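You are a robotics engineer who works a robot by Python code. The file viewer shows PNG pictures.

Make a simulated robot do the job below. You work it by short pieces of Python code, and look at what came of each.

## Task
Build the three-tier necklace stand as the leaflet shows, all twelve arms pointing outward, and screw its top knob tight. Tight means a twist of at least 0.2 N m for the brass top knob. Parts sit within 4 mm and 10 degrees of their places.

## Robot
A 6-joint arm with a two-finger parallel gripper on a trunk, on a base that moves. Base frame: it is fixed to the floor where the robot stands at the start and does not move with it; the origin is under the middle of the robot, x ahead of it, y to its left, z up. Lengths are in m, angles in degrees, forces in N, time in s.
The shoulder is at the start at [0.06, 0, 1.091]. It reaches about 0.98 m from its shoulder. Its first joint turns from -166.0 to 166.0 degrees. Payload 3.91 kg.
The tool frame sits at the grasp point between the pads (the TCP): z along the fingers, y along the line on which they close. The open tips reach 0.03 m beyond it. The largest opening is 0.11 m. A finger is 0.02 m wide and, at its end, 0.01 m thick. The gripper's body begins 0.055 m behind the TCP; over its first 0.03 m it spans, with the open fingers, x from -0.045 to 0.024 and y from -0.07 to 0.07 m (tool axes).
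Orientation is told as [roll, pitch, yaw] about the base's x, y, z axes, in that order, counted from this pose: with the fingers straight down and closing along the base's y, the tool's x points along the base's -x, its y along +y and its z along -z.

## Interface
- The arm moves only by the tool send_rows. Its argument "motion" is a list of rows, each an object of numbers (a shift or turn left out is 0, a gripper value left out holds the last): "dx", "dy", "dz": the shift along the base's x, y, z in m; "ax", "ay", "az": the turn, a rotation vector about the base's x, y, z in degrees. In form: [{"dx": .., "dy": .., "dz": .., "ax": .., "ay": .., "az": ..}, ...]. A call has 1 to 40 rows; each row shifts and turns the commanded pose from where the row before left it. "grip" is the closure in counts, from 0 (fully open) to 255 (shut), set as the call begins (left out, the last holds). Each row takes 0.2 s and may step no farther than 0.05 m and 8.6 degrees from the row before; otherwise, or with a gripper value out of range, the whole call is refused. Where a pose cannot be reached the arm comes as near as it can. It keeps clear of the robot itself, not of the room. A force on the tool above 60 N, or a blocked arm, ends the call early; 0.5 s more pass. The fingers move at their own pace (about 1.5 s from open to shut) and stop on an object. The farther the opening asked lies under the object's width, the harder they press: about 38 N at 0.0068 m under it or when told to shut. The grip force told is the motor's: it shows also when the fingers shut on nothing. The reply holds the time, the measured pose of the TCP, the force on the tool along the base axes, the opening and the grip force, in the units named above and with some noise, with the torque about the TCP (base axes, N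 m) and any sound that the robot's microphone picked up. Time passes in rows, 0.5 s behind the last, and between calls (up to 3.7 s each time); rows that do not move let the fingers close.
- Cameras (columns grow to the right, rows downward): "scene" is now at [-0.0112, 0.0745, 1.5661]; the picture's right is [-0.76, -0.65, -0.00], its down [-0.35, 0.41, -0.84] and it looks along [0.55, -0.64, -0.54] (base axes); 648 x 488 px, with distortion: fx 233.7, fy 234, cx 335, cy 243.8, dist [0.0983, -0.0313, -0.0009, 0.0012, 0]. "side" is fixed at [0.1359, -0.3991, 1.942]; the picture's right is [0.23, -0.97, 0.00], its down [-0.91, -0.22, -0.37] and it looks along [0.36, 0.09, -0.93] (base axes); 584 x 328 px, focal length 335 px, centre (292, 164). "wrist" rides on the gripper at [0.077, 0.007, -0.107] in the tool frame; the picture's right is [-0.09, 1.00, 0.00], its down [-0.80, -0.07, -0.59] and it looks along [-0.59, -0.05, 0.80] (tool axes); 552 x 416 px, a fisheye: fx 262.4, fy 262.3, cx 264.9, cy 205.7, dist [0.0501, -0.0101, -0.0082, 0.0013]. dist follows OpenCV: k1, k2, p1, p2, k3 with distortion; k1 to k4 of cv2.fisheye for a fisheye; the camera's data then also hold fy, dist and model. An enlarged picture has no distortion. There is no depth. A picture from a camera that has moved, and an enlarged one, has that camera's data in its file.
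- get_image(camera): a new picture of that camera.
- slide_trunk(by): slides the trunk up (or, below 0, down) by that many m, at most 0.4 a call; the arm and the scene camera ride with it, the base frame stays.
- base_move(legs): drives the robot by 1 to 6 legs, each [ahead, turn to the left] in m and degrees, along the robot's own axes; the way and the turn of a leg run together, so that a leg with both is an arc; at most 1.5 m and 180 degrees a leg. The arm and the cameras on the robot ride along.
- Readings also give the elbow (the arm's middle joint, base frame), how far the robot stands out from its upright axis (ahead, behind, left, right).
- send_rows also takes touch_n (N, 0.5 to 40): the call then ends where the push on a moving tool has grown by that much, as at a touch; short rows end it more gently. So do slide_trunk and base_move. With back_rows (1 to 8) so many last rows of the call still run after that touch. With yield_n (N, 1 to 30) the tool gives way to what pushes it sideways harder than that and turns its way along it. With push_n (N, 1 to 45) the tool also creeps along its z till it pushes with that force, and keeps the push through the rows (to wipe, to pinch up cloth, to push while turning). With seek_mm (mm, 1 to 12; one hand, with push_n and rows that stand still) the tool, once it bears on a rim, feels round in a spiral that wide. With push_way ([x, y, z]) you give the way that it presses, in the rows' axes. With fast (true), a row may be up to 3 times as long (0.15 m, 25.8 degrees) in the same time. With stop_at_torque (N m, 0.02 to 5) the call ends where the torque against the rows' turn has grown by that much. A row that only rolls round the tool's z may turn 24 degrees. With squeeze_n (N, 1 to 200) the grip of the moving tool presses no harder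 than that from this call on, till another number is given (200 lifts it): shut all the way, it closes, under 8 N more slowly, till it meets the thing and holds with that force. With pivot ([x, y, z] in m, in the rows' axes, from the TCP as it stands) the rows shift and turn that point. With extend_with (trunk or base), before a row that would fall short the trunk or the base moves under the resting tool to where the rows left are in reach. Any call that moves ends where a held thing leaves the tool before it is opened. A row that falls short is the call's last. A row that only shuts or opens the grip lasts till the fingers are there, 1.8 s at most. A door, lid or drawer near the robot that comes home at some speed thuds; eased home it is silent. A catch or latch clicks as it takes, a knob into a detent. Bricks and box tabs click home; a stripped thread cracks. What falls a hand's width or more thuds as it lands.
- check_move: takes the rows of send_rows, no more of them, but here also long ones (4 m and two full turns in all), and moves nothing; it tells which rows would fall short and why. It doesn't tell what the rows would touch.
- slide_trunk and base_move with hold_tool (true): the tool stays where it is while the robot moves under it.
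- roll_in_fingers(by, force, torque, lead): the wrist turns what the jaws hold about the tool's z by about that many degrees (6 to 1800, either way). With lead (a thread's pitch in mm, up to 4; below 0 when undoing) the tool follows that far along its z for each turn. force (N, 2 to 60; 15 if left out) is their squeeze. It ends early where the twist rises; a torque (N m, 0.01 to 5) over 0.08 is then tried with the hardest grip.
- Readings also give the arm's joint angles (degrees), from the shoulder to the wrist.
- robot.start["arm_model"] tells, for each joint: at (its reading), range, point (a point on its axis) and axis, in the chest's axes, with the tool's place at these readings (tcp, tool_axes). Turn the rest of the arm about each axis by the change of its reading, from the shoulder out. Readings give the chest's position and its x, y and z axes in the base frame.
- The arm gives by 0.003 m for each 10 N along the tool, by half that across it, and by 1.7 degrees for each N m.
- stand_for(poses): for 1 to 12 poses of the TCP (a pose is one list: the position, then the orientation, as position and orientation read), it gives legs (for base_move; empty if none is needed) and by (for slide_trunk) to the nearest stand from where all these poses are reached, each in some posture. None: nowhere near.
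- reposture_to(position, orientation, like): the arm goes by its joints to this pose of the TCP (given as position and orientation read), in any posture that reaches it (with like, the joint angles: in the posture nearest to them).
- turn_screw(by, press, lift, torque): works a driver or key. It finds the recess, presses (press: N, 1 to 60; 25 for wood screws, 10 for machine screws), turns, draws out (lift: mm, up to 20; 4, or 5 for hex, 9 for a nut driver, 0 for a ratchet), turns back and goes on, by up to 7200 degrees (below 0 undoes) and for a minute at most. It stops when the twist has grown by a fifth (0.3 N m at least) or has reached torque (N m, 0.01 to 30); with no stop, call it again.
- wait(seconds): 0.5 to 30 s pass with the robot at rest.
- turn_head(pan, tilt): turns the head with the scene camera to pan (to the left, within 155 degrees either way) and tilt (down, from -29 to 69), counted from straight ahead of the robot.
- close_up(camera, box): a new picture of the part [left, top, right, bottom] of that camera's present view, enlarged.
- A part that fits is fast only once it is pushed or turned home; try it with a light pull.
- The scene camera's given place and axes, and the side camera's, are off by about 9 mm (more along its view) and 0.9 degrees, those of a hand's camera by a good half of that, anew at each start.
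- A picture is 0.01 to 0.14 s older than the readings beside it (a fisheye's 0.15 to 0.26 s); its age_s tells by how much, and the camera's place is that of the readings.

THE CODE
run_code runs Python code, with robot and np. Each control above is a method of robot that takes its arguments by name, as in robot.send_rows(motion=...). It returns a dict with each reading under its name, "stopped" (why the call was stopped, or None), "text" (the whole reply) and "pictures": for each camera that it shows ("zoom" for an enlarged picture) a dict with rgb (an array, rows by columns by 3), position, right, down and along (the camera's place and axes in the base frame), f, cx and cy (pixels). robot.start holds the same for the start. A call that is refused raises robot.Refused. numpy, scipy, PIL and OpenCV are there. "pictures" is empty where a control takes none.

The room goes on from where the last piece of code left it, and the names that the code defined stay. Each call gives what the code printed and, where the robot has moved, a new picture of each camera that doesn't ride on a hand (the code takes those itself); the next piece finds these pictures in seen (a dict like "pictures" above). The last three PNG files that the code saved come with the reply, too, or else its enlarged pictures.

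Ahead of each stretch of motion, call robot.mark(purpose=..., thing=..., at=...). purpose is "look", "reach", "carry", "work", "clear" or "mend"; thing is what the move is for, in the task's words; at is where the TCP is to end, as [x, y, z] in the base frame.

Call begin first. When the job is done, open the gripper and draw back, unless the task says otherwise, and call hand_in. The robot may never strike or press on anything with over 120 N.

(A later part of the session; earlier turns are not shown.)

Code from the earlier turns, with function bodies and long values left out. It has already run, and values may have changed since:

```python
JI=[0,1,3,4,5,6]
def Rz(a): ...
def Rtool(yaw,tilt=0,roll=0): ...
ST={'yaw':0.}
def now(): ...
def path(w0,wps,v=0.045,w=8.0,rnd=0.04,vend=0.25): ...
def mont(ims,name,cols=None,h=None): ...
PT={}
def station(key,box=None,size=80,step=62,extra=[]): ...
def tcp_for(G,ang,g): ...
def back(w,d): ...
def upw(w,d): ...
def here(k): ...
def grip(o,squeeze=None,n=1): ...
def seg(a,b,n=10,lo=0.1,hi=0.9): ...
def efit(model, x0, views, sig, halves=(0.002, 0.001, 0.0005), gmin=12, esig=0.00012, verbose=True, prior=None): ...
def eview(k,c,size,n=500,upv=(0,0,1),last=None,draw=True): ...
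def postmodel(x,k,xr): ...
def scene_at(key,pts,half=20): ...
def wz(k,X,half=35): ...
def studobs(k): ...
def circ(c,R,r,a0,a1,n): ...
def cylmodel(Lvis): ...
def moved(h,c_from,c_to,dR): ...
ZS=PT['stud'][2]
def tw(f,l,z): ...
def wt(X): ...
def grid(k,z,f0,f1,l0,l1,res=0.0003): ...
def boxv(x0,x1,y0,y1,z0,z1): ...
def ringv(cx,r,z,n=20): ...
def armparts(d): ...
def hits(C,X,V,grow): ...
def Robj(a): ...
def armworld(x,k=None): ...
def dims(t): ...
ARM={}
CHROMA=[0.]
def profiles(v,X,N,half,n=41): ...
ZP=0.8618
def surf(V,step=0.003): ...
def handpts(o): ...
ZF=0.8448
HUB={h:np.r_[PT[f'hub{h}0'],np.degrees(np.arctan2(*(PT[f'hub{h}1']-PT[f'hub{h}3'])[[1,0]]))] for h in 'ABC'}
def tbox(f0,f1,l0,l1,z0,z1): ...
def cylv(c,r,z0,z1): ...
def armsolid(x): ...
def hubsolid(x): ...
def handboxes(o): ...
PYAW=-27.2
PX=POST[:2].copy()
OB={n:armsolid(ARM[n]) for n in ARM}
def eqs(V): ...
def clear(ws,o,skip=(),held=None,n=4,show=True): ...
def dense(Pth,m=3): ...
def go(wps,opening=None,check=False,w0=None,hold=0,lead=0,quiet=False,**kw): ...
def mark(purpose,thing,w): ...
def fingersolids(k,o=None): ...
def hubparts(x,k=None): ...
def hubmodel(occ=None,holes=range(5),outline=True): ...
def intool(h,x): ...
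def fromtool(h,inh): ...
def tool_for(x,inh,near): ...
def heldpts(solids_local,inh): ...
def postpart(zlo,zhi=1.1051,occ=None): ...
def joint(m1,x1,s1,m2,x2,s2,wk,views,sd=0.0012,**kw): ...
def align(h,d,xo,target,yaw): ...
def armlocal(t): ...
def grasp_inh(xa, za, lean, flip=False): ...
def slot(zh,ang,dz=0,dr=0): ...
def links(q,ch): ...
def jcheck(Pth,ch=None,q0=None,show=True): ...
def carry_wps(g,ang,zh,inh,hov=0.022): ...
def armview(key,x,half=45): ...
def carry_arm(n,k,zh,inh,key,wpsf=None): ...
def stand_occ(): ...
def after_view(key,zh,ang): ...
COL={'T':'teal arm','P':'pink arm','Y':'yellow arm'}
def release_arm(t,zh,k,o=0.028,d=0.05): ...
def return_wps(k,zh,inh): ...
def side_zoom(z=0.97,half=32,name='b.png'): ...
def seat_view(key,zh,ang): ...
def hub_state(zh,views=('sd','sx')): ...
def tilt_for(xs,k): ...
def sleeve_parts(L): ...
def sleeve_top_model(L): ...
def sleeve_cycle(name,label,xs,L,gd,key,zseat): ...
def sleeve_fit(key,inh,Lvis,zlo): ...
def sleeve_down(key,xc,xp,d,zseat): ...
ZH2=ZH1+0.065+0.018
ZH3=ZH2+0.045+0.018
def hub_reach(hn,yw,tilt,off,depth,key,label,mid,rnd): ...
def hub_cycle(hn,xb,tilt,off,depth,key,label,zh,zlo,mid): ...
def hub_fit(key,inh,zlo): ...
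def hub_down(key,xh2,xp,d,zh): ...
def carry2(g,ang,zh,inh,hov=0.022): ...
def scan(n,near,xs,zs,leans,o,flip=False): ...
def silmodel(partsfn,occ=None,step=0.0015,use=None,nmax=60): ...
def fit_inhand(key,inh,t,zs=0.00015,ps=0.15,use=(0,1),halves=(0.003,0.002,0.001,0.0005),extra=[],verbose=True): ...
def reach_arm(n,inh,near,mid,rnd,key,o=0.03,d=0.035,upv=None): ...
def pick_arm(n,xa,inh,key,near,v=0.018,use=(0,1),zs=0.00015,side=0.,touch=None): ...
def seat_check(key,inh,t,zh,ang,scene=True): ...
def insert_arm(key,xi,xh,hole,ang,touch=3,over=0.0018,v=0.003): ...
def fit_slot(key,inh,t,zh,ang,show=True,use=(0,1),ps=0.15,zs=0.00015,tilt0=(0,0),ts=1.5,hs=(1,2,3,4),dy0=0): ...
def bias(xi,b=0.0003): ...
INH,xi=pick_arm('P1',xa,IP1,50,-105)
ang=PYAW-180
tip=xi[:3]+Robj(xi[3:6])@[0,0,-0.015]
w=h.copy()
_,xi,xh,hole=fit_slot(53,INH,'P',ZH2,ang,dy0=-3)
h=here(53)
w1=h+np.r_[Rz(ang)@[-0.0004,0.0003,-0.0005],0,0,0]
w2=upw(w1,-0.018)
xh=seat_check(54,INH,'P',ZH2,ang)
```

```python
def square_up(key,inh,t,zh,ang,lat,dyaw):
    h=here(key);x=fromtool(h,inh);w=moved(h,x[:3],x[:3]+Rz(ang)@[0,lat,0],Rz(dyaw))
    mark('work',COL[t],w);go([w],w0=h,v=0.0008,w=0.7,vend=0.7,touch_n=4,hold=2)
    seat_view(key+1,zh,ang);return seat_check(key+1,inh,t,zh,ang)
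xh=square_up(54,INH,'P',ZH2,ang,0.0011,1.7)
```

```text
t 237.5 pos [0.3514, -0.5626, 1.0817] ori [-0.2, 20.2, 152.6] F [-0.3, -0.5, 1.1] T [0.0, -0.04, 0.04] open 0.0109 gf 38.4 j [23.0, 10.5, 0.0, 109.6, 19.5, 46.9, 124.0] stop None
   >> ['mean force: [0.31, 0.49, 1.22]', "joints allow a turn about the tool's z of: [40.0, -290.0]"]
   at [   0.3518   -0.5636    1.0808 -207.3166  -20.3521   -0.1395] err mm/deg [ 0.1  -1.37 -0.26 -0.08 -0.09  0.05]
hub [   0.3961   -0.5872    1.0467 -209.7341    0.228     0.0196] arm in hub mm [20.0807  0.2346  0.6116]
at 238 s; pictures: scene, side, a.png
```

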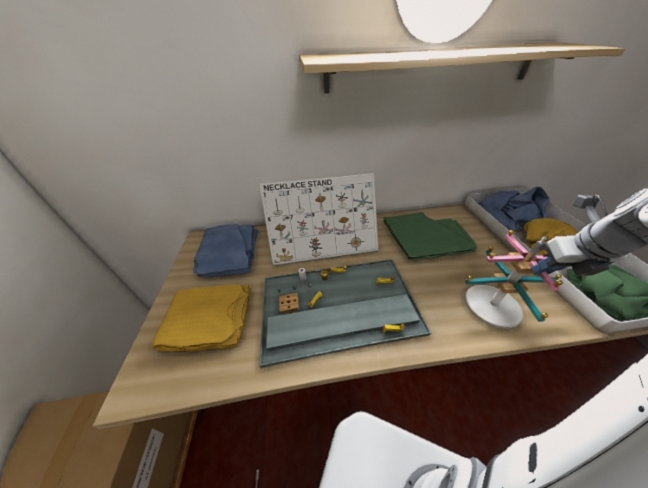

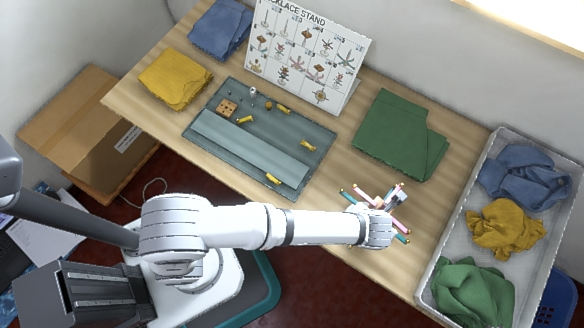

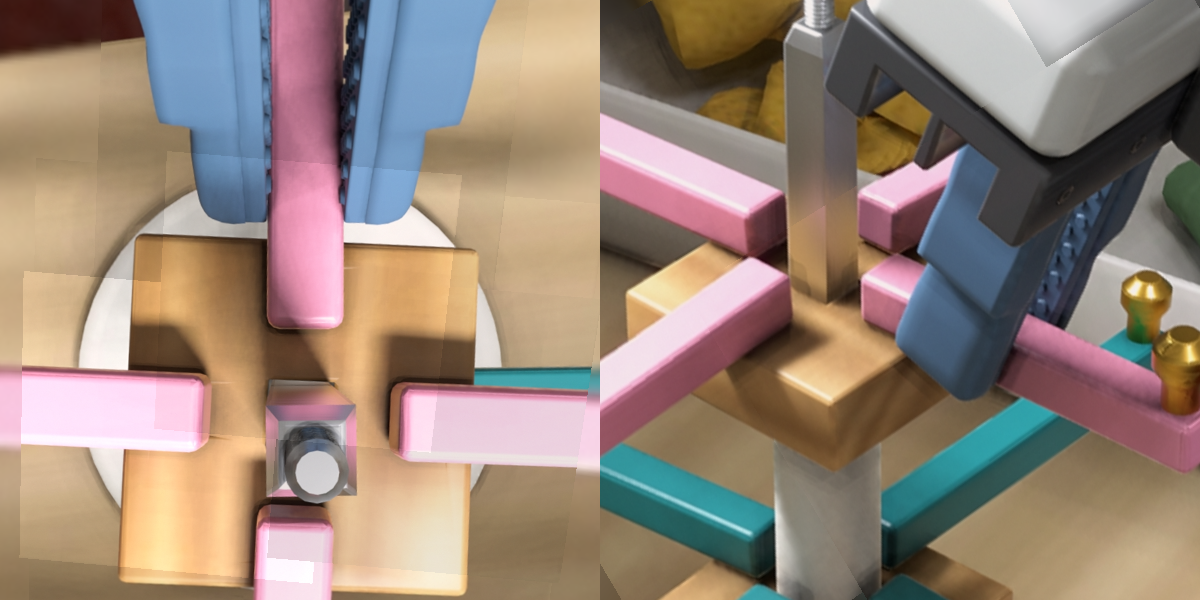

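```python
xh=square_up(55,INH,'P',ZH2,ang,0.0011,0.0)
```

```text
t 238.7 pos [0.3519, -0.5641, 1.0818] ori [-0.2, 20.2, 152.6] F [0.4, 1.1, 0.6] T [0.01, -0.03, -0.04] open 0.0109 gf 38.1 j [23.0, 10.6, 0.0, 109.5, 19.6, 46.9, 123.9] stop None
   >> ['mean force: [0.07, 0.57, 0.51]', "joints allow a turn about the tool's z of: [40.0, -290.0]"]
   at [   0.3514   -0.5624    1.0804 -207.2867  -20.4285   -0.129 ] err mm/deg [ 0.13  2.17 -0.45  0.03 -0.08  0.01]
hub [   0.3963   -0.5854    1.0462 -207.8748    0.3167    0.0372] arm in hub mm [20.165   0.3622  0.7464]
at 239 s; pictures: scene, side, a.png
```

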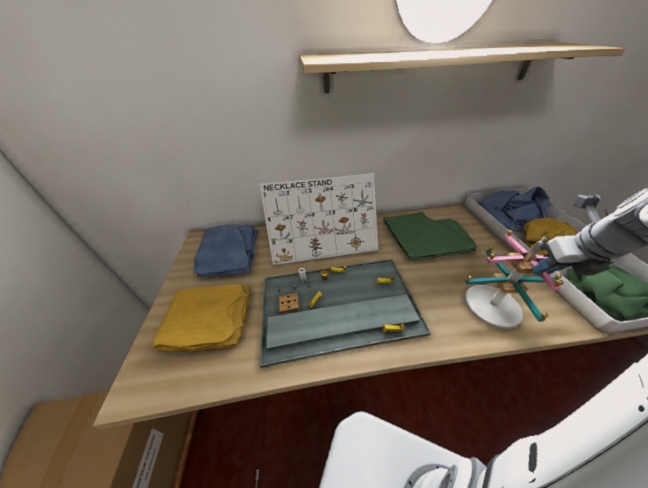

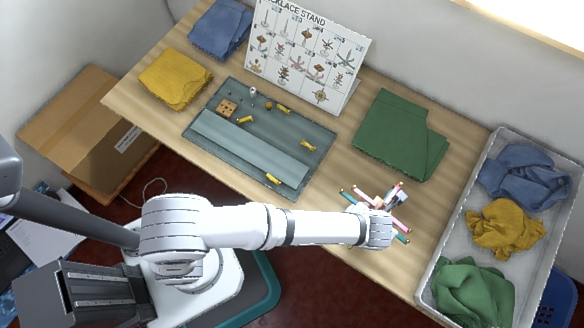

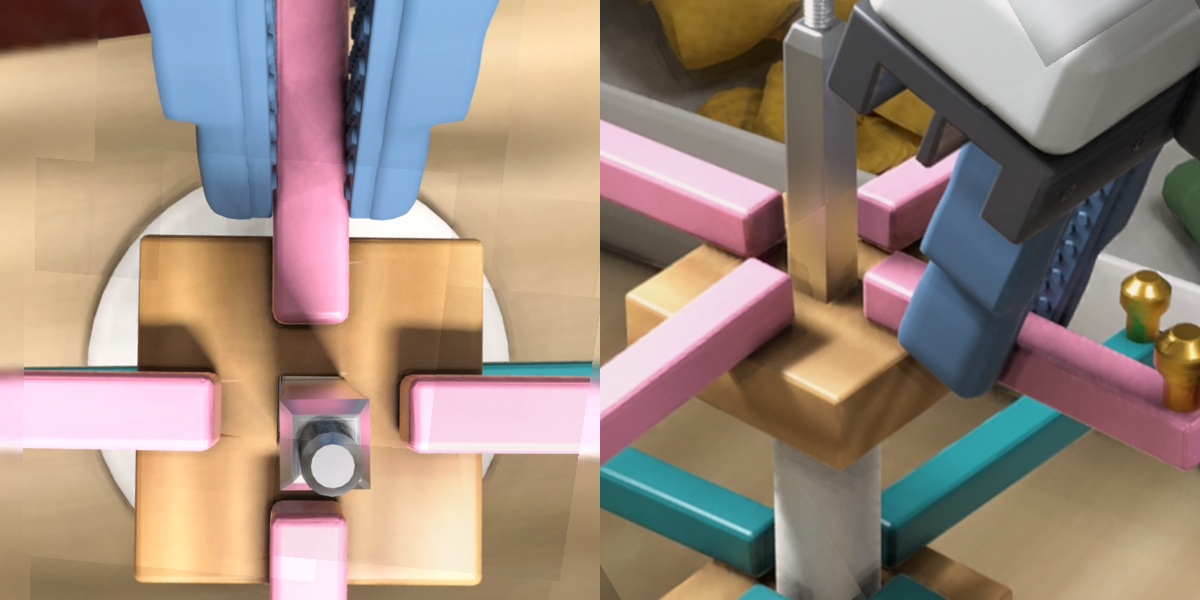

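```python
release_arm('P',ZH2,-2,o=0.026)
TS=22
gs=tcp_for(PT['slshort']-[0,0,0.014],[-17.7,TS],[0,0,0.017]);pre=back(gs,0.04);n0=now()
wps=[[0.38,-0.44,1.15,-175,-12],[0.60,-0.20,1.08,-70,10],back(gs,0.10),pre];rnd=[.05,.08,.04]
Pth=path(n0,wps,rnd=rnd);Q=jcheck(np.vstack([Pth,np.linspace(pre,gs,4)]),q0=np.array(ST['r']['joint angles'])[JI]);c=clear(dense(Pth,2),0.036);clear(np.linspace(pre,gs,5),0.036);assert c>0.005
mark('reach','short sleeve',gs);go(wps,w0=n0,rnd=rnd,opening=0.036,hold=2)
v=station(57);wz(57,PT['slshort'],30);wz(57,PT['slshort']-[0,0,0.02],45);CHROMA[0]=0
xs=efit(sleeve_top_model(0.035),[*PT['slshort'],-17.6,0.0109,0.0111],[57],[.0015,.0015,.0012,1,.00005,.00005],halves=(0.004,0.003,0.002,0.001,0.0005));print((xs[:3]-PT['slshort'])*1e3)
mont([eview(57,PT['slshort']-[0,0,.015],0.08,600)],'a.png');side_zoom(z=1.02,half=44)
```

```text
n 33 jmin [-52.  -1.  99. -19.  23.  35.] jmax [ 25.  39. 112.  18.  67. 125.] maxstep [4. 4. 1. 2. 4. 6.] err 0.0000 forearm-post 0.182
  clear: f+-short 10.6@58, f--short 10.6@58, f+-onP-2 22.6@0, f--onP-2 22.6@0
  clear: f--short 6.9@3, f+-short 6.9@4, f+-rimB 12.3@4, f--rimB 12.4@4
t 247.1 pos [0.7651, -0.098, 0.9243] ori [-0.4, -22.1, -17.8] F [-0.1, 0.5, 0.6] T [0.03, -0.02, 0.03] open 0.0358 gf 0.1 j [-51.9, 34.3, 0.0, 100.7, -18.9, 25.6, 36.8] stop None
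   >> ['mean force: [0.43, 0.11, 0.29]', "joints allow a turn about the tool's z of: [130.0, -210.0]"]
   at [  0.7644  -0.0979   0.9247 -17.6891  22.1273  -0.4723] err mm/deg [ 0.38  0.19 -2.75  0.01  0.13 -0.47]
fit [  0.782   -0.1039   0.8906 -17.6393   0.0109   0.0112] 
 sd [0.0005 0.0002 0.0004 0.601  0.     0.    ]  n,med mm [(57, 46, 0.027)]
[-2.3302  0.6402  1.9896]
at 247 s; pictures: scene, side, a.png, b.png
```

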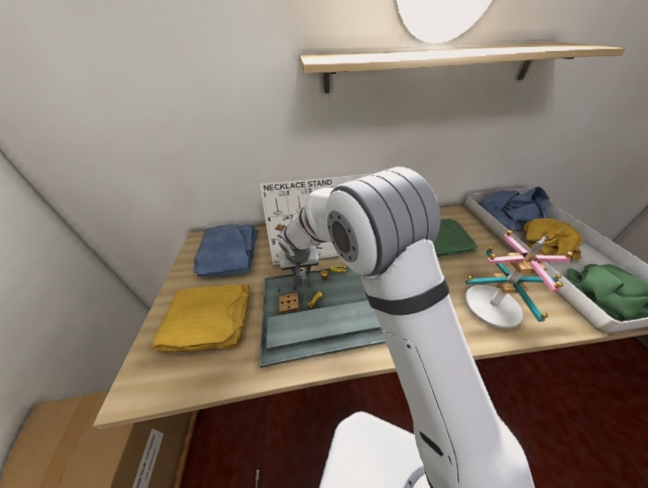

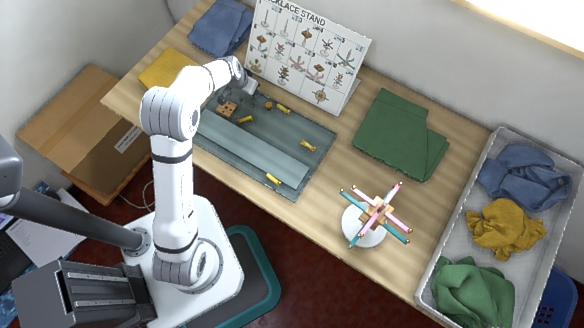

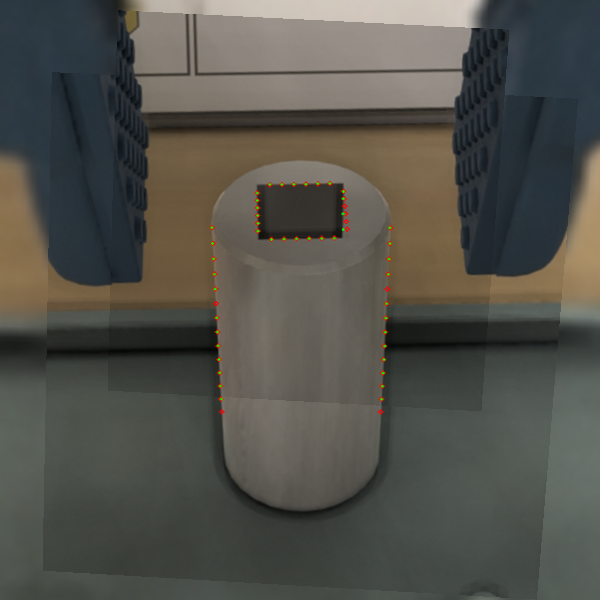

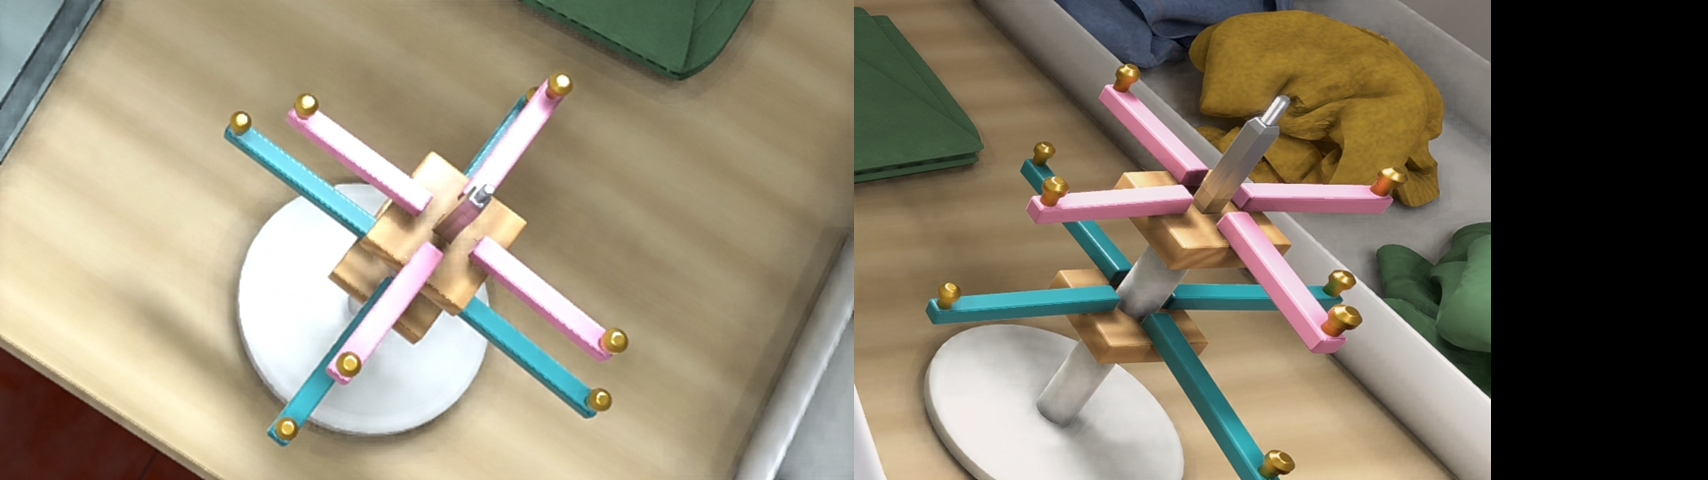

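```python
def sleeve_cycle(name,label,xs,L,gd,key,zseat,tilt):
    gs=tcp_for(xs[:3]-[0,0,gd],[-17.7,tilt],[0,0,0.017]);go([gs],v=0.02,quiet=True);r=grip(0);assert 0.019<r['opening']<0.023
    n0=now();inh=(Rtool(0,n0[4]).T@[0,0,-(L-gd)]+[0,0,0.017],Rtool(0,n0[4]).T)
    OB.pop(name);hov=tool_for(np.r_[PX,ZS+0.014,PYAW,0,0],inh,-27)
    wps=[upw(n0,0.09),[0.62,-0.28,1.14,-22,tilt],upw(hov,0.02)+np.r_[0.02,0.04,0,0,0,0],hov];rnd=[0.05,0.12,0.03]
    Pth=path(n0,wps,rnd=rnd);Q=jcheck(Pth,q0=np.array(ST['r']['joint angles'])[JI]);c=clear(dense(Pth,2)[5:],0.022,held=heldpts([boxv(-.011,.011,-.011,.011,0,L)],inh))
    seat=tool_for(np.r_[PX,zseat,PYAW,0,0],inh,-27);clear(np.linspace(hov,seat,6),0.04);assert c>0.005 and Q[:,4].min()>8
    mark('carry',label,seat);go(wps,w0=n0,rnd=rnd,hold=2)
    v=station(key);zb=ZS+0.014
    wz(key,[*PX,zb+0.01],45);wz(key,[*PX,zb-0.005],35);wz(key,[*PX,1.10],35);wz(key,[*PX,1.08],40)
    scene_at('s%d'%key,[[*PX,z] for z in (zb+0.015,1.11,1.08)],half=24)
    return inh
INH=sleeve_cycle('short','short sleeve',xs,0.045,0.014,58,ZH2,TS)
xc,xp,d=sleeve_fit(58,INH,0.013,1.075)
```

```text
t 249.1 pos [0.7767, -0.104, 0.8929] ori [0.1, -22.3, -18.0] F [0.5, 0.5, 0.1] T [-0.01, 0.03, 0.01] open 0.0207 gf 37.8 j [-51.2, 38.5, 0.0, 99.0, -19.6, 22.6, 37.3] stop None
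   >> ['mean force: [0.09, 0.03, 0.25]', "joints allow a turn about the tool's z of: [130.0, -210.0]"]
  n 20 jmin [-51.   1.  93. -19.  22. -47.] jmax [ 20.  39. 109.  17.  61.  37.] maxstep [6. 5. 3. 2. 4. 6.] err 0.0000 forearm-post 0.204
  clear: held-post 13.6@35, f+-post 28.8@35, f--post 28.8@35, held-pins 38.4@0
  clear: f+-onP1 3.2@5, f--onP-1 3.2@5, f--onP0 14.0@5, f--onP-2 14.0@5
t 253.7 pos [0.3915, -0.5847, 1.1862] ori [-0.1, -22.1, -27.0] F [-0.8, -0.2, 0.2] T [-0.03, 0.03, 0.0] open 0.0207 gf 38.4 j [19.8, 10.5, 0.0, 93.0, 16.7, 60.7, -47.7] stop None
   >> ['mean force: [-0.21, 0.01, -0.01]', "joints allow a turn about the tool's z of: [220.0, -120.0]"]
   at [  0.3911  -0.5839   1.1863 -26.8082  21.9248   0.0343] err mm/deg [-0.23  0.87  0.45  0.39 -0.21  0.03]
fit [  0.3958  -0.5872   1.1403  -0.1641  -0.4505   0.0112   0.3971  -0.5872 -27.1321  -0.0004   0.0013  -0.0004] 
 sd [0.0001 0.0001 0.0001 0.3495 0.3668 0.     0.     0.0001 0.2005 0.0002 0.0001 0.0003]  n,med mm [(58, 122, 0.03), ('s58', 124, 0.048)]
sleeve-post [-1.3482 -0.0359] gap 0.01517596272788646 tilt [-0.1641 -0.4505] post [  0.3971  -0.5872 -27.1321] d [-0.3684  1.284  -0.4351]
at 254 s; pictures: scene, side, a.png
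```

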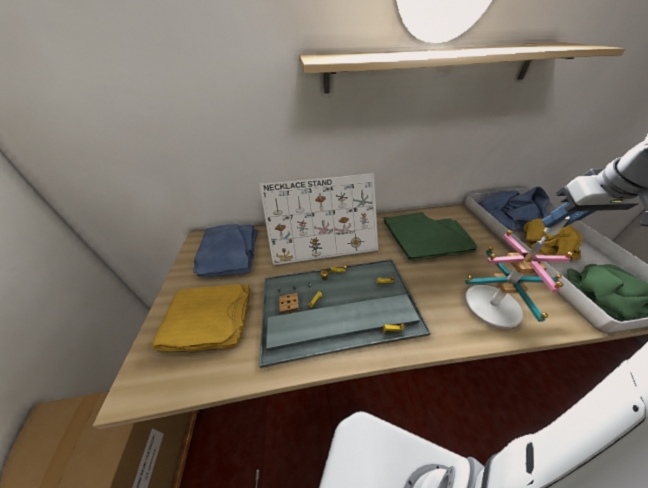

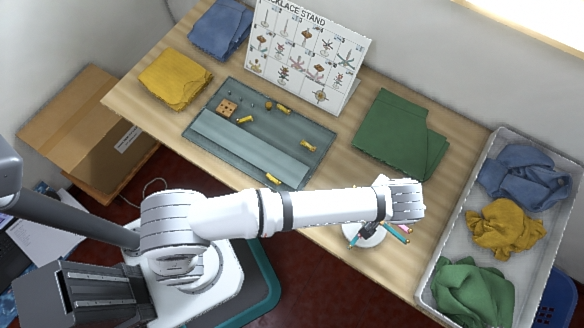

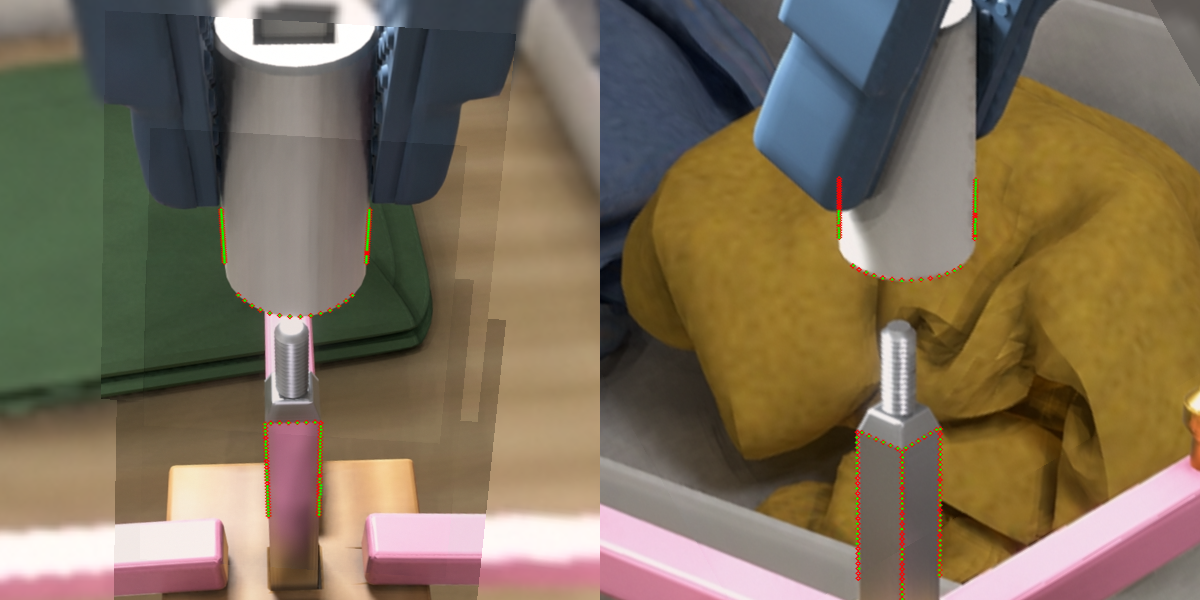

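```python
xc_=xc.copy();xc_[3:5]=0
sleeve_down(58,xc_,xp,d,ZH2)
```

```text
t 258.7 pos [0.393, -0.5854, 1.0953] ori [0.1, -22.1, -27.5] F [-0.5, -0.4, 0.8] T [0.03, -0.02, 0.0] open 0.0207 gf 37.6 j [19.6, 13.8, 0.0, 103.2, 19.5, 47.6, -52.2] stop stopped in row 22: the force on the tool changed by as much as was asked; the commanded pose now lies on the row's line, as far along as the tool got
   >> ["joints allow a turn about the tool's z of: [220.0, -120.0]", "stopped in row 22: the force on the tool changed by as much as was asked; the commanded pose now lies on the row's line, as far along as the tool got"]
   at [  0.3909  -0.5832   1.0951 -27.4309  22.0151   0.0702] err mm/deg [-1.92  1.89  5.64 -0.23  0.09  0.04]
went down 91.22880681625789 needed 93.29981746154803
at 259 s; pictures: scene, side, a.png
```

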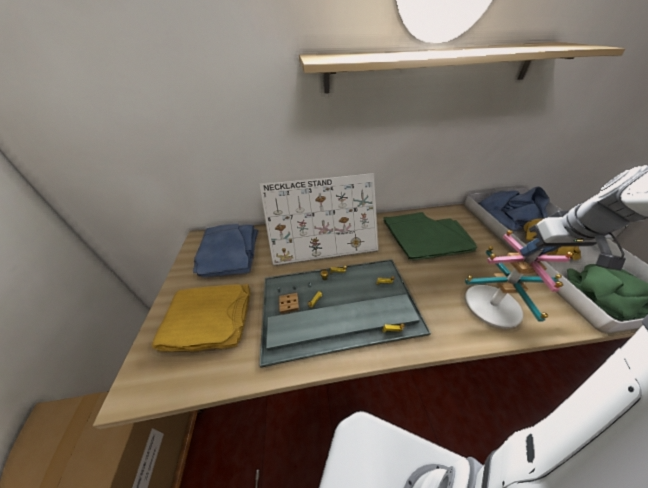

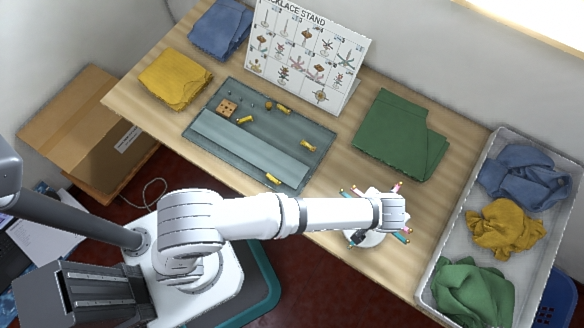

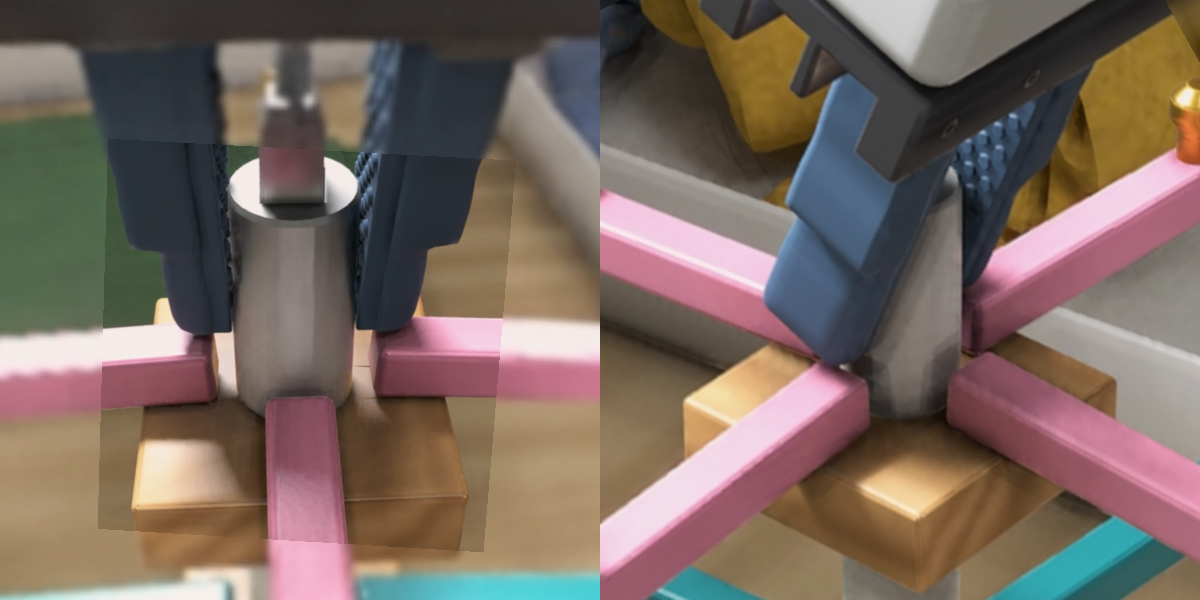

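```python
OB['short_on']=[cylv(PX,.011,ZH2,ZH2+.045)];OB['pins'].append(cylv(PT['slshort'],.005,ZF,ZF+.02))
n0=now();c1=back(n0,0.05);c1[2]+=0.035
mark('clear','short sleeve',c1);go([back(n0,0.03),c1],opening=0.04,lead=2,vend=0.6,v=0.03,rnd=0.015,quiet=True)
xb=hub_reach('A',HUB['A'][3],22,0.005,0.0105,60,'third hub',[[0.52,-0.30,1.12,-20,22]],[.1]);side_zoom(z=1.03,half=44)
```

```text
n 20 jmin [-64.  -6.  97. -38.  17. -49.] jmax [ 21.  32. 126.  17.  59.  65.] maxstep [7. 6. 5. 6. 4. 9.] err 0.0000 forearm-post 0.198
  clear: f--post 13.6@5, f--Y2 21.3@38, f+-platform 27.2@38, f--platform 27.2@38
  clear: f+-floor 2.5@4, f--floor 2.5@4, f+-hubA 6.0@3, f--hubA 6.0@4
t 265.4 pos [0.6723, -0.0153, 0.9216] ori [0.0, -22.2, -16.5] F [0.0, 0.7, 0.7] T [-0.01, 0.0, 0.04] open 0.0701 gf 0.1 j [-62.6, 26.2, 0.0, 116.5, -32.3, 20.9, 59.1] stop None
   >> ['mean force: [-0.16, 0.06, -0.38]', "joints allow a turn about the tool's z of: [110.0, -230.0]"]
   at [  0.6729  -0.0148   0.9209 -16.404   22.1224  -0.0396] err mm/deg [ 1.15 -1.17  0.35  0.28  0.12 -0.04]
found [-1.0687 -0.6959  0.8216 -0.0748  0.1234  0.0055] 105
at 265 s; pictures: scene, side, a.png, b.png
```

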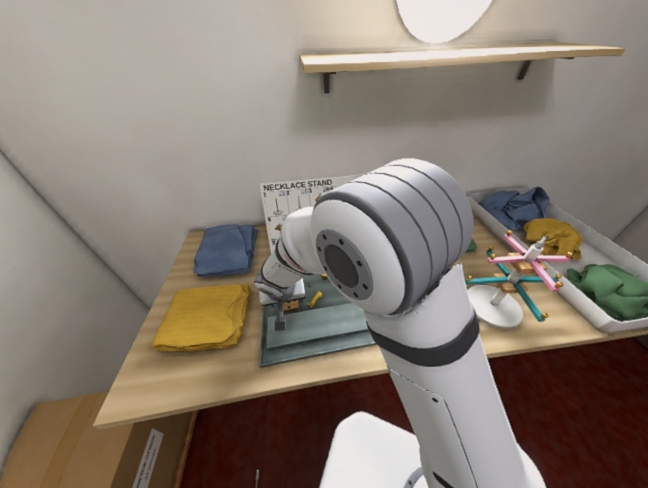

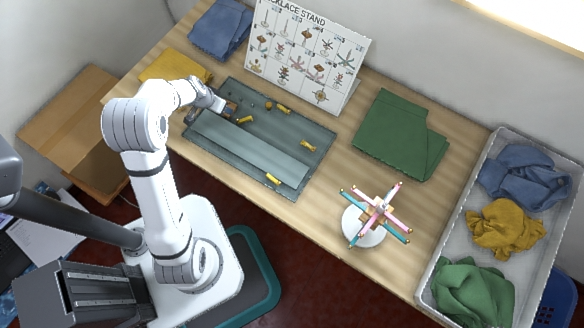

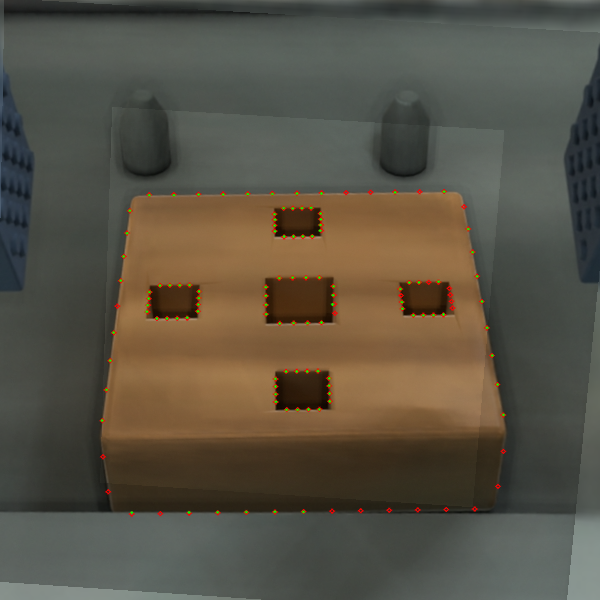

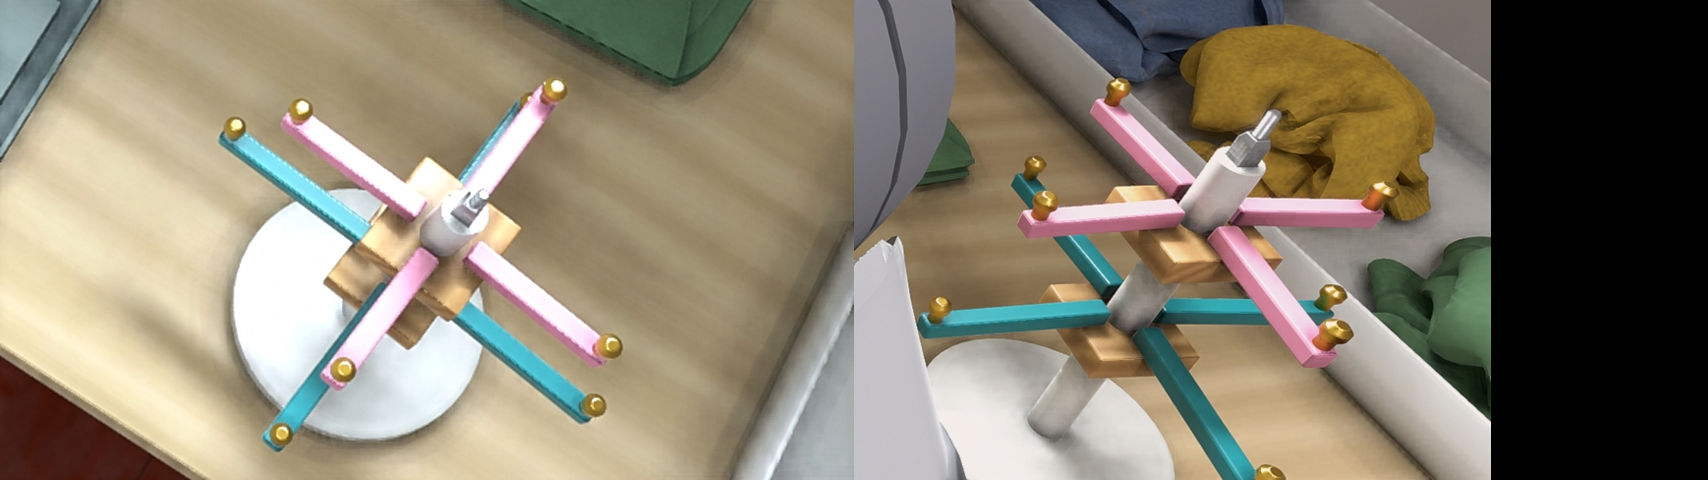

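```python
INH=hub_cycle('A',xb,22,0.005,0.0103,61,'third hub',ZH3,1.093,[0.56,-0.33,1.12,-22,22])
wz(62,[*PX,1.10],25)
xh2,xp,d=hub_fit(62,INH,1.0935)
```

```text
t 268.0 pos [0.6851, -0.0172, 0.8804] ori [-0.1, -22.1, -17.1] F [-0.2, -1.0, 0.5] T [0.01, 0.01, -0.02] open 0.0567 gf 37.8 j [-62.0, 32.2, 0.0, 114.8, -39.2, 17.5, 66.2] stop None
   >> ['mean force: [0.03, -0.15, 0.46]', "joints allow a turn about the tool's z of: [110.0, -240.0]"]
in hand [-9.2836 -0.0409 21.1197] [-0.2249 22.2606  0.0016]
  n 20 jmin [-62.   0.  97. -39.  18. -50.] jmax [ 21.  32. 121.  17.  58.  66.] maxstep [6. 5. 4. 5. 3. 8.] err 0.0000 forearm-post 0.192
  clear: held-post 9.6@36, f--post 18.5@34, f--Y2 19.9@0, held-platform 22.7@0
  clear: f--short_on 25.1@7, f+-short_on 25.2@4, f--post 30.9@7, f+-post 31.0@4
t 272.6 pos [0.3823, -0.5827, 1.1679] ori [0.3, -22.1, -27.4] F [-0.1, -1.0, -0.6] T [-0.02, -0.02, -0.01] open 0.0567 gf 37.3 j [20.7, 10.2, 0.0, 96.1, 17.4, 58.3, -49.3] stop None
   >> ['mean force: [-0.48, -0.45, -0.62]', "joints allow a turn about the tool's z of: [220.0, -120.0]"]
   at [  0.3813  -0.5831   1.1697 -27.2272  21.9979   0.112 ] err mm/deg [-0.94 -3.    0.51 -0.27 -0.26  0.21]
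slip in hand [ 0.0642  0.0253  0.0721 -0.0022 -0.0751 -0.0281]
fit [  0.3975  -0.5902   1.1533 -27.3706   0.23     0.2063   0.0109   0.0079   0.02     0.0577   0.0178   0.3969  -0.5872 -26.955   -0.0016  -0.0003   0.0005] 
 sd [0.0001 0.0001 0.0001 0.0653 0.0739 0.0779 0.0001 0.     0.     0.0001 0.0001 0.     0.0001 0.1993 0.0001 0.0002 0.0001]  n,med mm [(62, 148, 0.025), ('s62', 113, 0.049)]
hub-post [ 0.6078 -3.0225] post [  0.3969  -0.5872 -26.955 ] d [-1.604  -0.2835  0.4531]
at 273 s; pictures: scene, side, a.png
```

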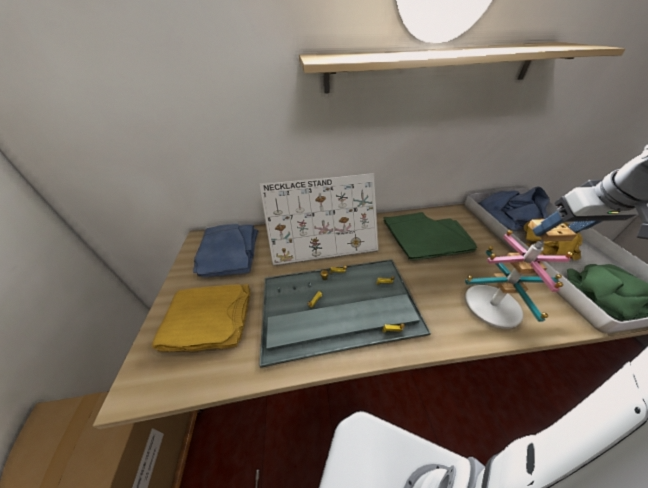

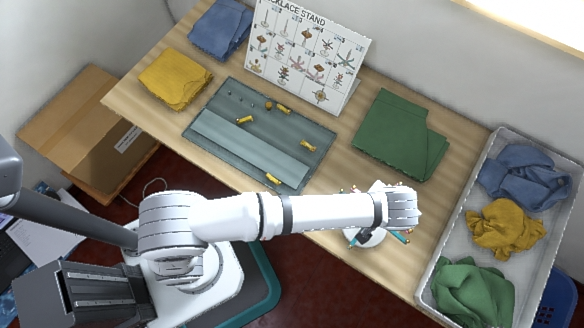

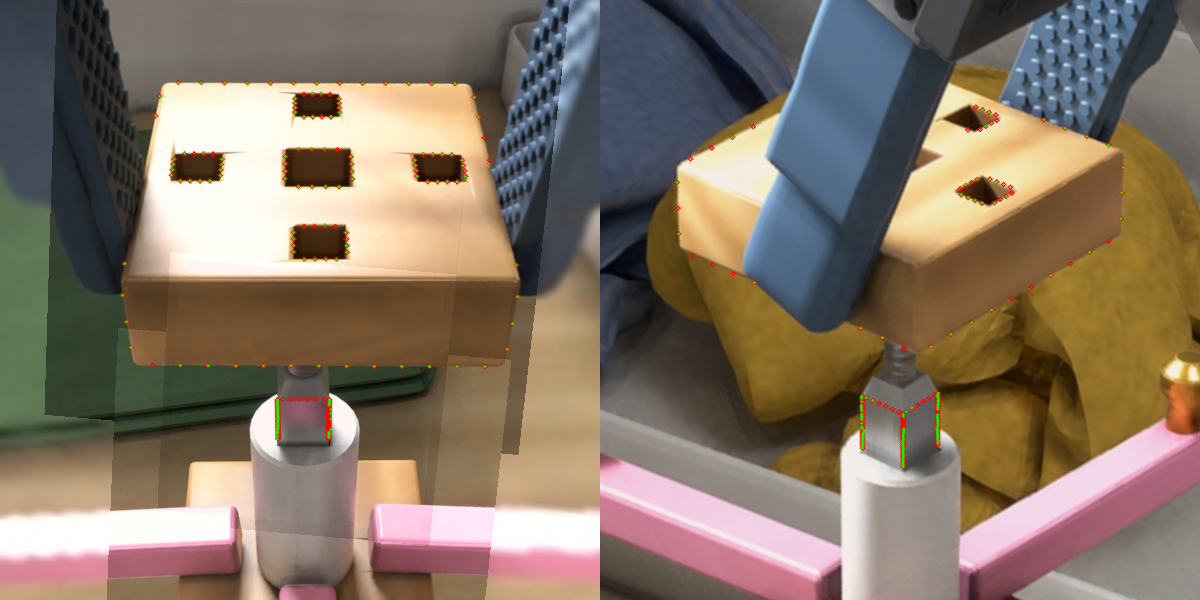

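```python
xh2_=xh2.copy();xh2_[4:6]=0;xh2_[3]=PYAW;xh2_[:2]=xp[:2]+(xh2[:2]-xp[:2])*0.85
hub_down(62,xh2_,xp,d,ZH3)
```

```text
t 275.6 pos [0.3819, -0.5802, 1.1271] ori [0.0, -22.4, -27.4] F [-0.1, 0.7, 1.5] T [0.0, -0.01, -0.02] open 0.0567 gf 38.0 j [20.7, 11.0, 0.0, 101.8, 19.1, 51.7, -52.0] stop stopped in row 13: the force on the tool changed by as much as was asked; the commanded pose now lies on the row's line, as far along as the tool got
   >> ["joints allow a turn about the tool's z of: [220.0, -120.0]", "stopped in row 13: the force on the tool changed by as much as was asked; the commanded pose now lies on the row's line, as far along as the tool got"]
   at [  0.3816  -0.5802   1.127  -27.1369  22.2571  -0.0399] err mm/deg [-0.85  0.    5.1   0.09  0.26 -0.15]
went down 42.67799503223601 needed 43.32455352350606
at 276 s; pictures: scene, side, a.png
```

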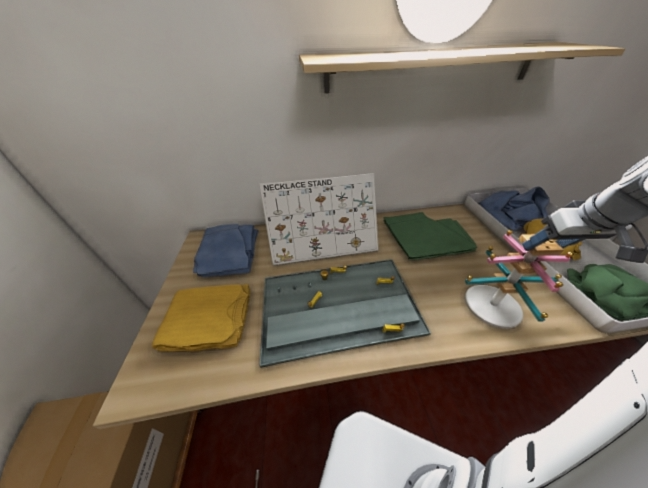

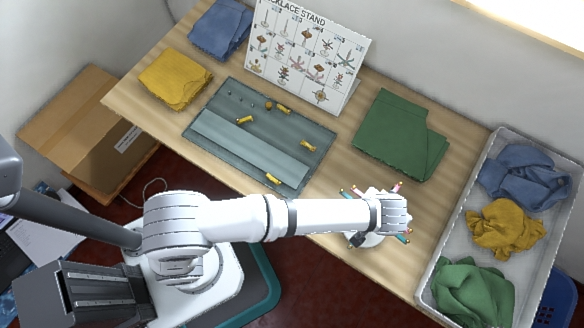

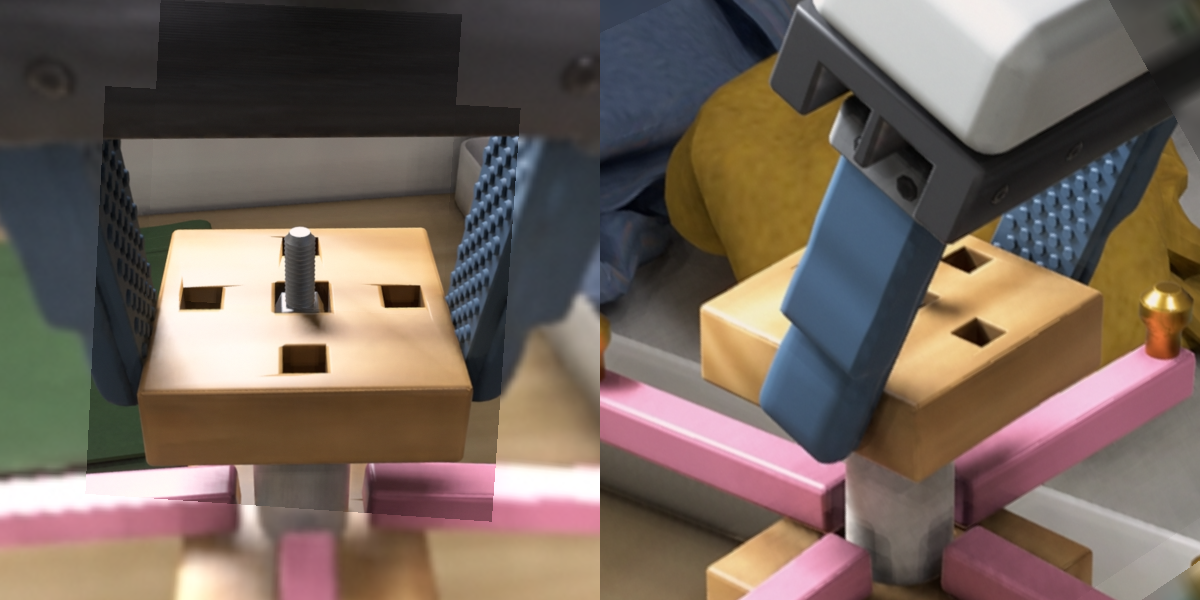

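```python
OB['hub3']=hubsolid(np.r_[PX,ZH3,PYAW])
IY=grasp_inh(0.016,0.0045,12);IY4=grasp_inh(0.0052,0.0050,-18.5)
def carry3(g,ang,zh,inh,hov=0.022):
    H=tool_for(slot(zh,ang,hov),inh,ang);up1=upw(g,0.07)
    def S_(a,dz,dr): return tool_for(slot(zh,a,dz,dr),inh,a)
    k=int(round((ang-PYAW)/90));a=S_(ang,0.062,0.0);dv=np.r_[g[:2]-a[:2]];dv/=np.linalg.norm(dv)
    far=a.copy();far[:2]+=dv*0.10;far[3:]=a[3:]+(g[3:]-a[3:])*0.22;far[2]-=0.002;a[:2]+=dv*0.008
    return [up1,far,a,H],[.03,.07,.025]
PLAN3=[('Y4',-2,-112,IY4),('Y3',-1,-108,IY),('Y1',0,-107,IY),('Y2',1,115,IY)]
added=[]
for n,k,near,inh in PLAN3:
    g=tool_for(ARM[n],inh,near);ang=PYAW+90*k;wps,rnd=carry3(g,ang,ZH3,inh);Pth=path(g,wps,rnd=rnd);print(n,g)
    Q=jcheck(Pth);print('  at pick',np.round(Q[0]))
    clear(dense(Pth,2)[4:],0.012,skip=(n,),held=heldpts(armlocal('Y'),inh));s=tool_for(slot(ZH3,ang),inh,ang);clear(np.linspace(s,back(s,.04),5),0.022);clear(np.linspace(back(g,.04),g,5),0.022,n=6,skip=(n,))
    OB['tmp%d'%k]=armsolid(np.r_[slot(ZH3,ang),dims('Y')]);added.append('tmp%d'%k)
for a_ in added: OB.pop(a_)
```

```text
Y4 [   0.4803   -0.245     0.8929 -112.0734   -0.0415    0.1248]
  n 18 jmin [-26.   4.  69. -10.  27.  89.] jmax [ 11.  27. 135.   0. 100. 148.] maxstep [3. 4. 6. 2. 6. 6.] err 0.0000 forearm-post 0.180
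  at pick [-26.  18. 135.   0.  27.  89.]
  clear: held-hub3 7.0@32, held-post 11.0@32, f--post 12.6@32, f+-post 12.6@32
  clear: f+-hub3 1.8@0, f--hub3 1.8@0, f+-post 8.8@0, f--post 8.8@0
  clear: f+-platform 1.1@4, f--rimF 11.3@4, f--floor 18.0@4, f+-floor 18.1@4, f--platform 18.5@4, f+-rimF 33.3@3
Y3 [   0.6215   -0.3574    0.8849 -107.9817  -30.3708    0.5652]
  n 16 jmin [-10.  23.  64.   9.  57.  46.] jmax [21. 41. 98. 35. 96. 55.] maxstep [3. 3. 5. 3. 4. 2.] err 0.0000 forearm-post 0.124
  at pick [-10.  41.  98.  35.  57.  46.]
  clear: held-hub3 7.0@28, held-tmp-2 10.0@28, held-post 11.0@28, f+-tmp-2 20.2@28
  clear: f+-hub3 5.0@0, f--hub3 5.0@0, f--tmp-2 20.2@0, f+-post 21.2@0
  clear: f--floor 9.0@4, f+-floor 9.2@4, f--rimR 36.0@4, f+-rimR 36.3@3, f--platform 40.7@2, f+-platform 77.6@1
Y1 [   0.745    -0.2376    0.8846 -107.3854  -30.7289    0.2266]
  n 18 jmin [-26.  31.  58.  -6.  56. -31.] jmax [  9.  47.  87.  38. 104.  64.] maxstep [ 3.  3.  4.  4.  6. 11.] err 0.0000 forearm-post 0.190
  at pick [-26.  47.  87.  38.  56.  61.]
  clear: held-hub3 7.0@32, held-tmp-1 10.0@32, held-post 11.0@32, held-knob 12.2@0
  clear: f+-hub3 5.0@0, f--hub3 5.0@0, f--tmp-1 20.2@0, f+-post 21.2@0
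  clear: f+-rimB 2.2@4, f--floor 8.8@4, f+-floor 8.9@4, f--knob 24.3@4, f--rimB 27.2@4, f+-knob 33.6@4
Y2 [  0.6678  -0.0943   0.8849 114.5529 -30.5502  -0.0594]
  n 18 jmin [ -61.    4.   87.  -53.   39. -114.] jmax [  6.  34. 116. -11.  75. -58.] maxstep [6. 4. 5. 4. 4. 5.] err 0.0000 forearm-post 0.196
  at pick [-61.  34. 113. -53.  39. -58.]
  clear: held-hub3 7.0@32, held-tmp-2 10.0@32, held-tmp0 10.0@32, held-post 11.0@32
  clear: f+-hub3 5.0@0, f--hub3 5.0@0, f+-tmp-2 20.2@0, f--tmp0 20.2@0
  clear: f+-floor 9.2@4, f--floor 9.2@4, f+-platform 12.9@2, f--platform 29.3@3, f--pins 39.1@4, f--rimL 92.9@0
at 276 s; pictures: none, as the robot has not moved
```

```python
n0=now();c1=back(n0,0.05)
mark('clear','third hub',c1);go([c1],opening=0.072,lead=2,vend=0.6,v=0.03,quiet=True)
xa=reach_arm('Y4',IY4,-112,[[0.42,-0.42,1.15,-55,12]],[0.07],64,o=0.024)
R_a=Rz(xa[3]);c_=xa[:3]+R_a@[0.02,0,0];c_[2]=ZP+(xa[2]-ARM['Y4'][2]);wz(64,c_,55)
mont([eview(64,xa[:3]+R_a@[0.015,0,0],0.08,800,draw=False)],'c.png');side_zoom(z=1.04,half=44);HS=hub_state(ZH3,views=('sd',))
```

```text
n 15 jmin [-26.  -3.  99.  -6.  33. -51.] jmax [ 22.  13. 134.  18.  58.  89.] maxstep [ 6.  3.  4.  5.  5. 16.] err 0.0000 forearm-post 0.203
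  clear: f--hub3 21.3@7, f--post 23.2@3, f+-hub3 29.7@2, f+-Y4 29.9@30
  clear: f+-platform 1.1@4, f+-Y4 6.0@3, f--Y4 6.0@4, f--rimF 11.3@4
t 281.0 pos [0.481, -0.2439, 0.9277] ori [0.2, -0.1, -112.3] F [-0.4, 0.4, -0.4] T [-0.01, -0.02, 0.04] open 0.0244 gf 0.1 j [-26.1, 12.9, 0.0, 133.8, -0.3, 33.0, 89.8] stop None
   >> ['mean force: [-0.16, -0.19, -0.52]', "joints allow a turn about the tool's z of: [80.0, -260.0]"]
   at [   0.4808   -0.2443    0.927  -112.068     0.0622    0.2127] err mm/deg [ 0.54  0.68 -0.92  0.01  0.1   0.09]
found [-1.4305  1.1475  1.5075  0.1279  0.006   0.1674] n 73 sd [0.0677 0.13   0.2519]
hub state [  0.397   -0.5877   1.1101 -27.353   -0.9052  -0.2397]
at 281 s; pictures: scene, side, a.png, c.png, b.png
```

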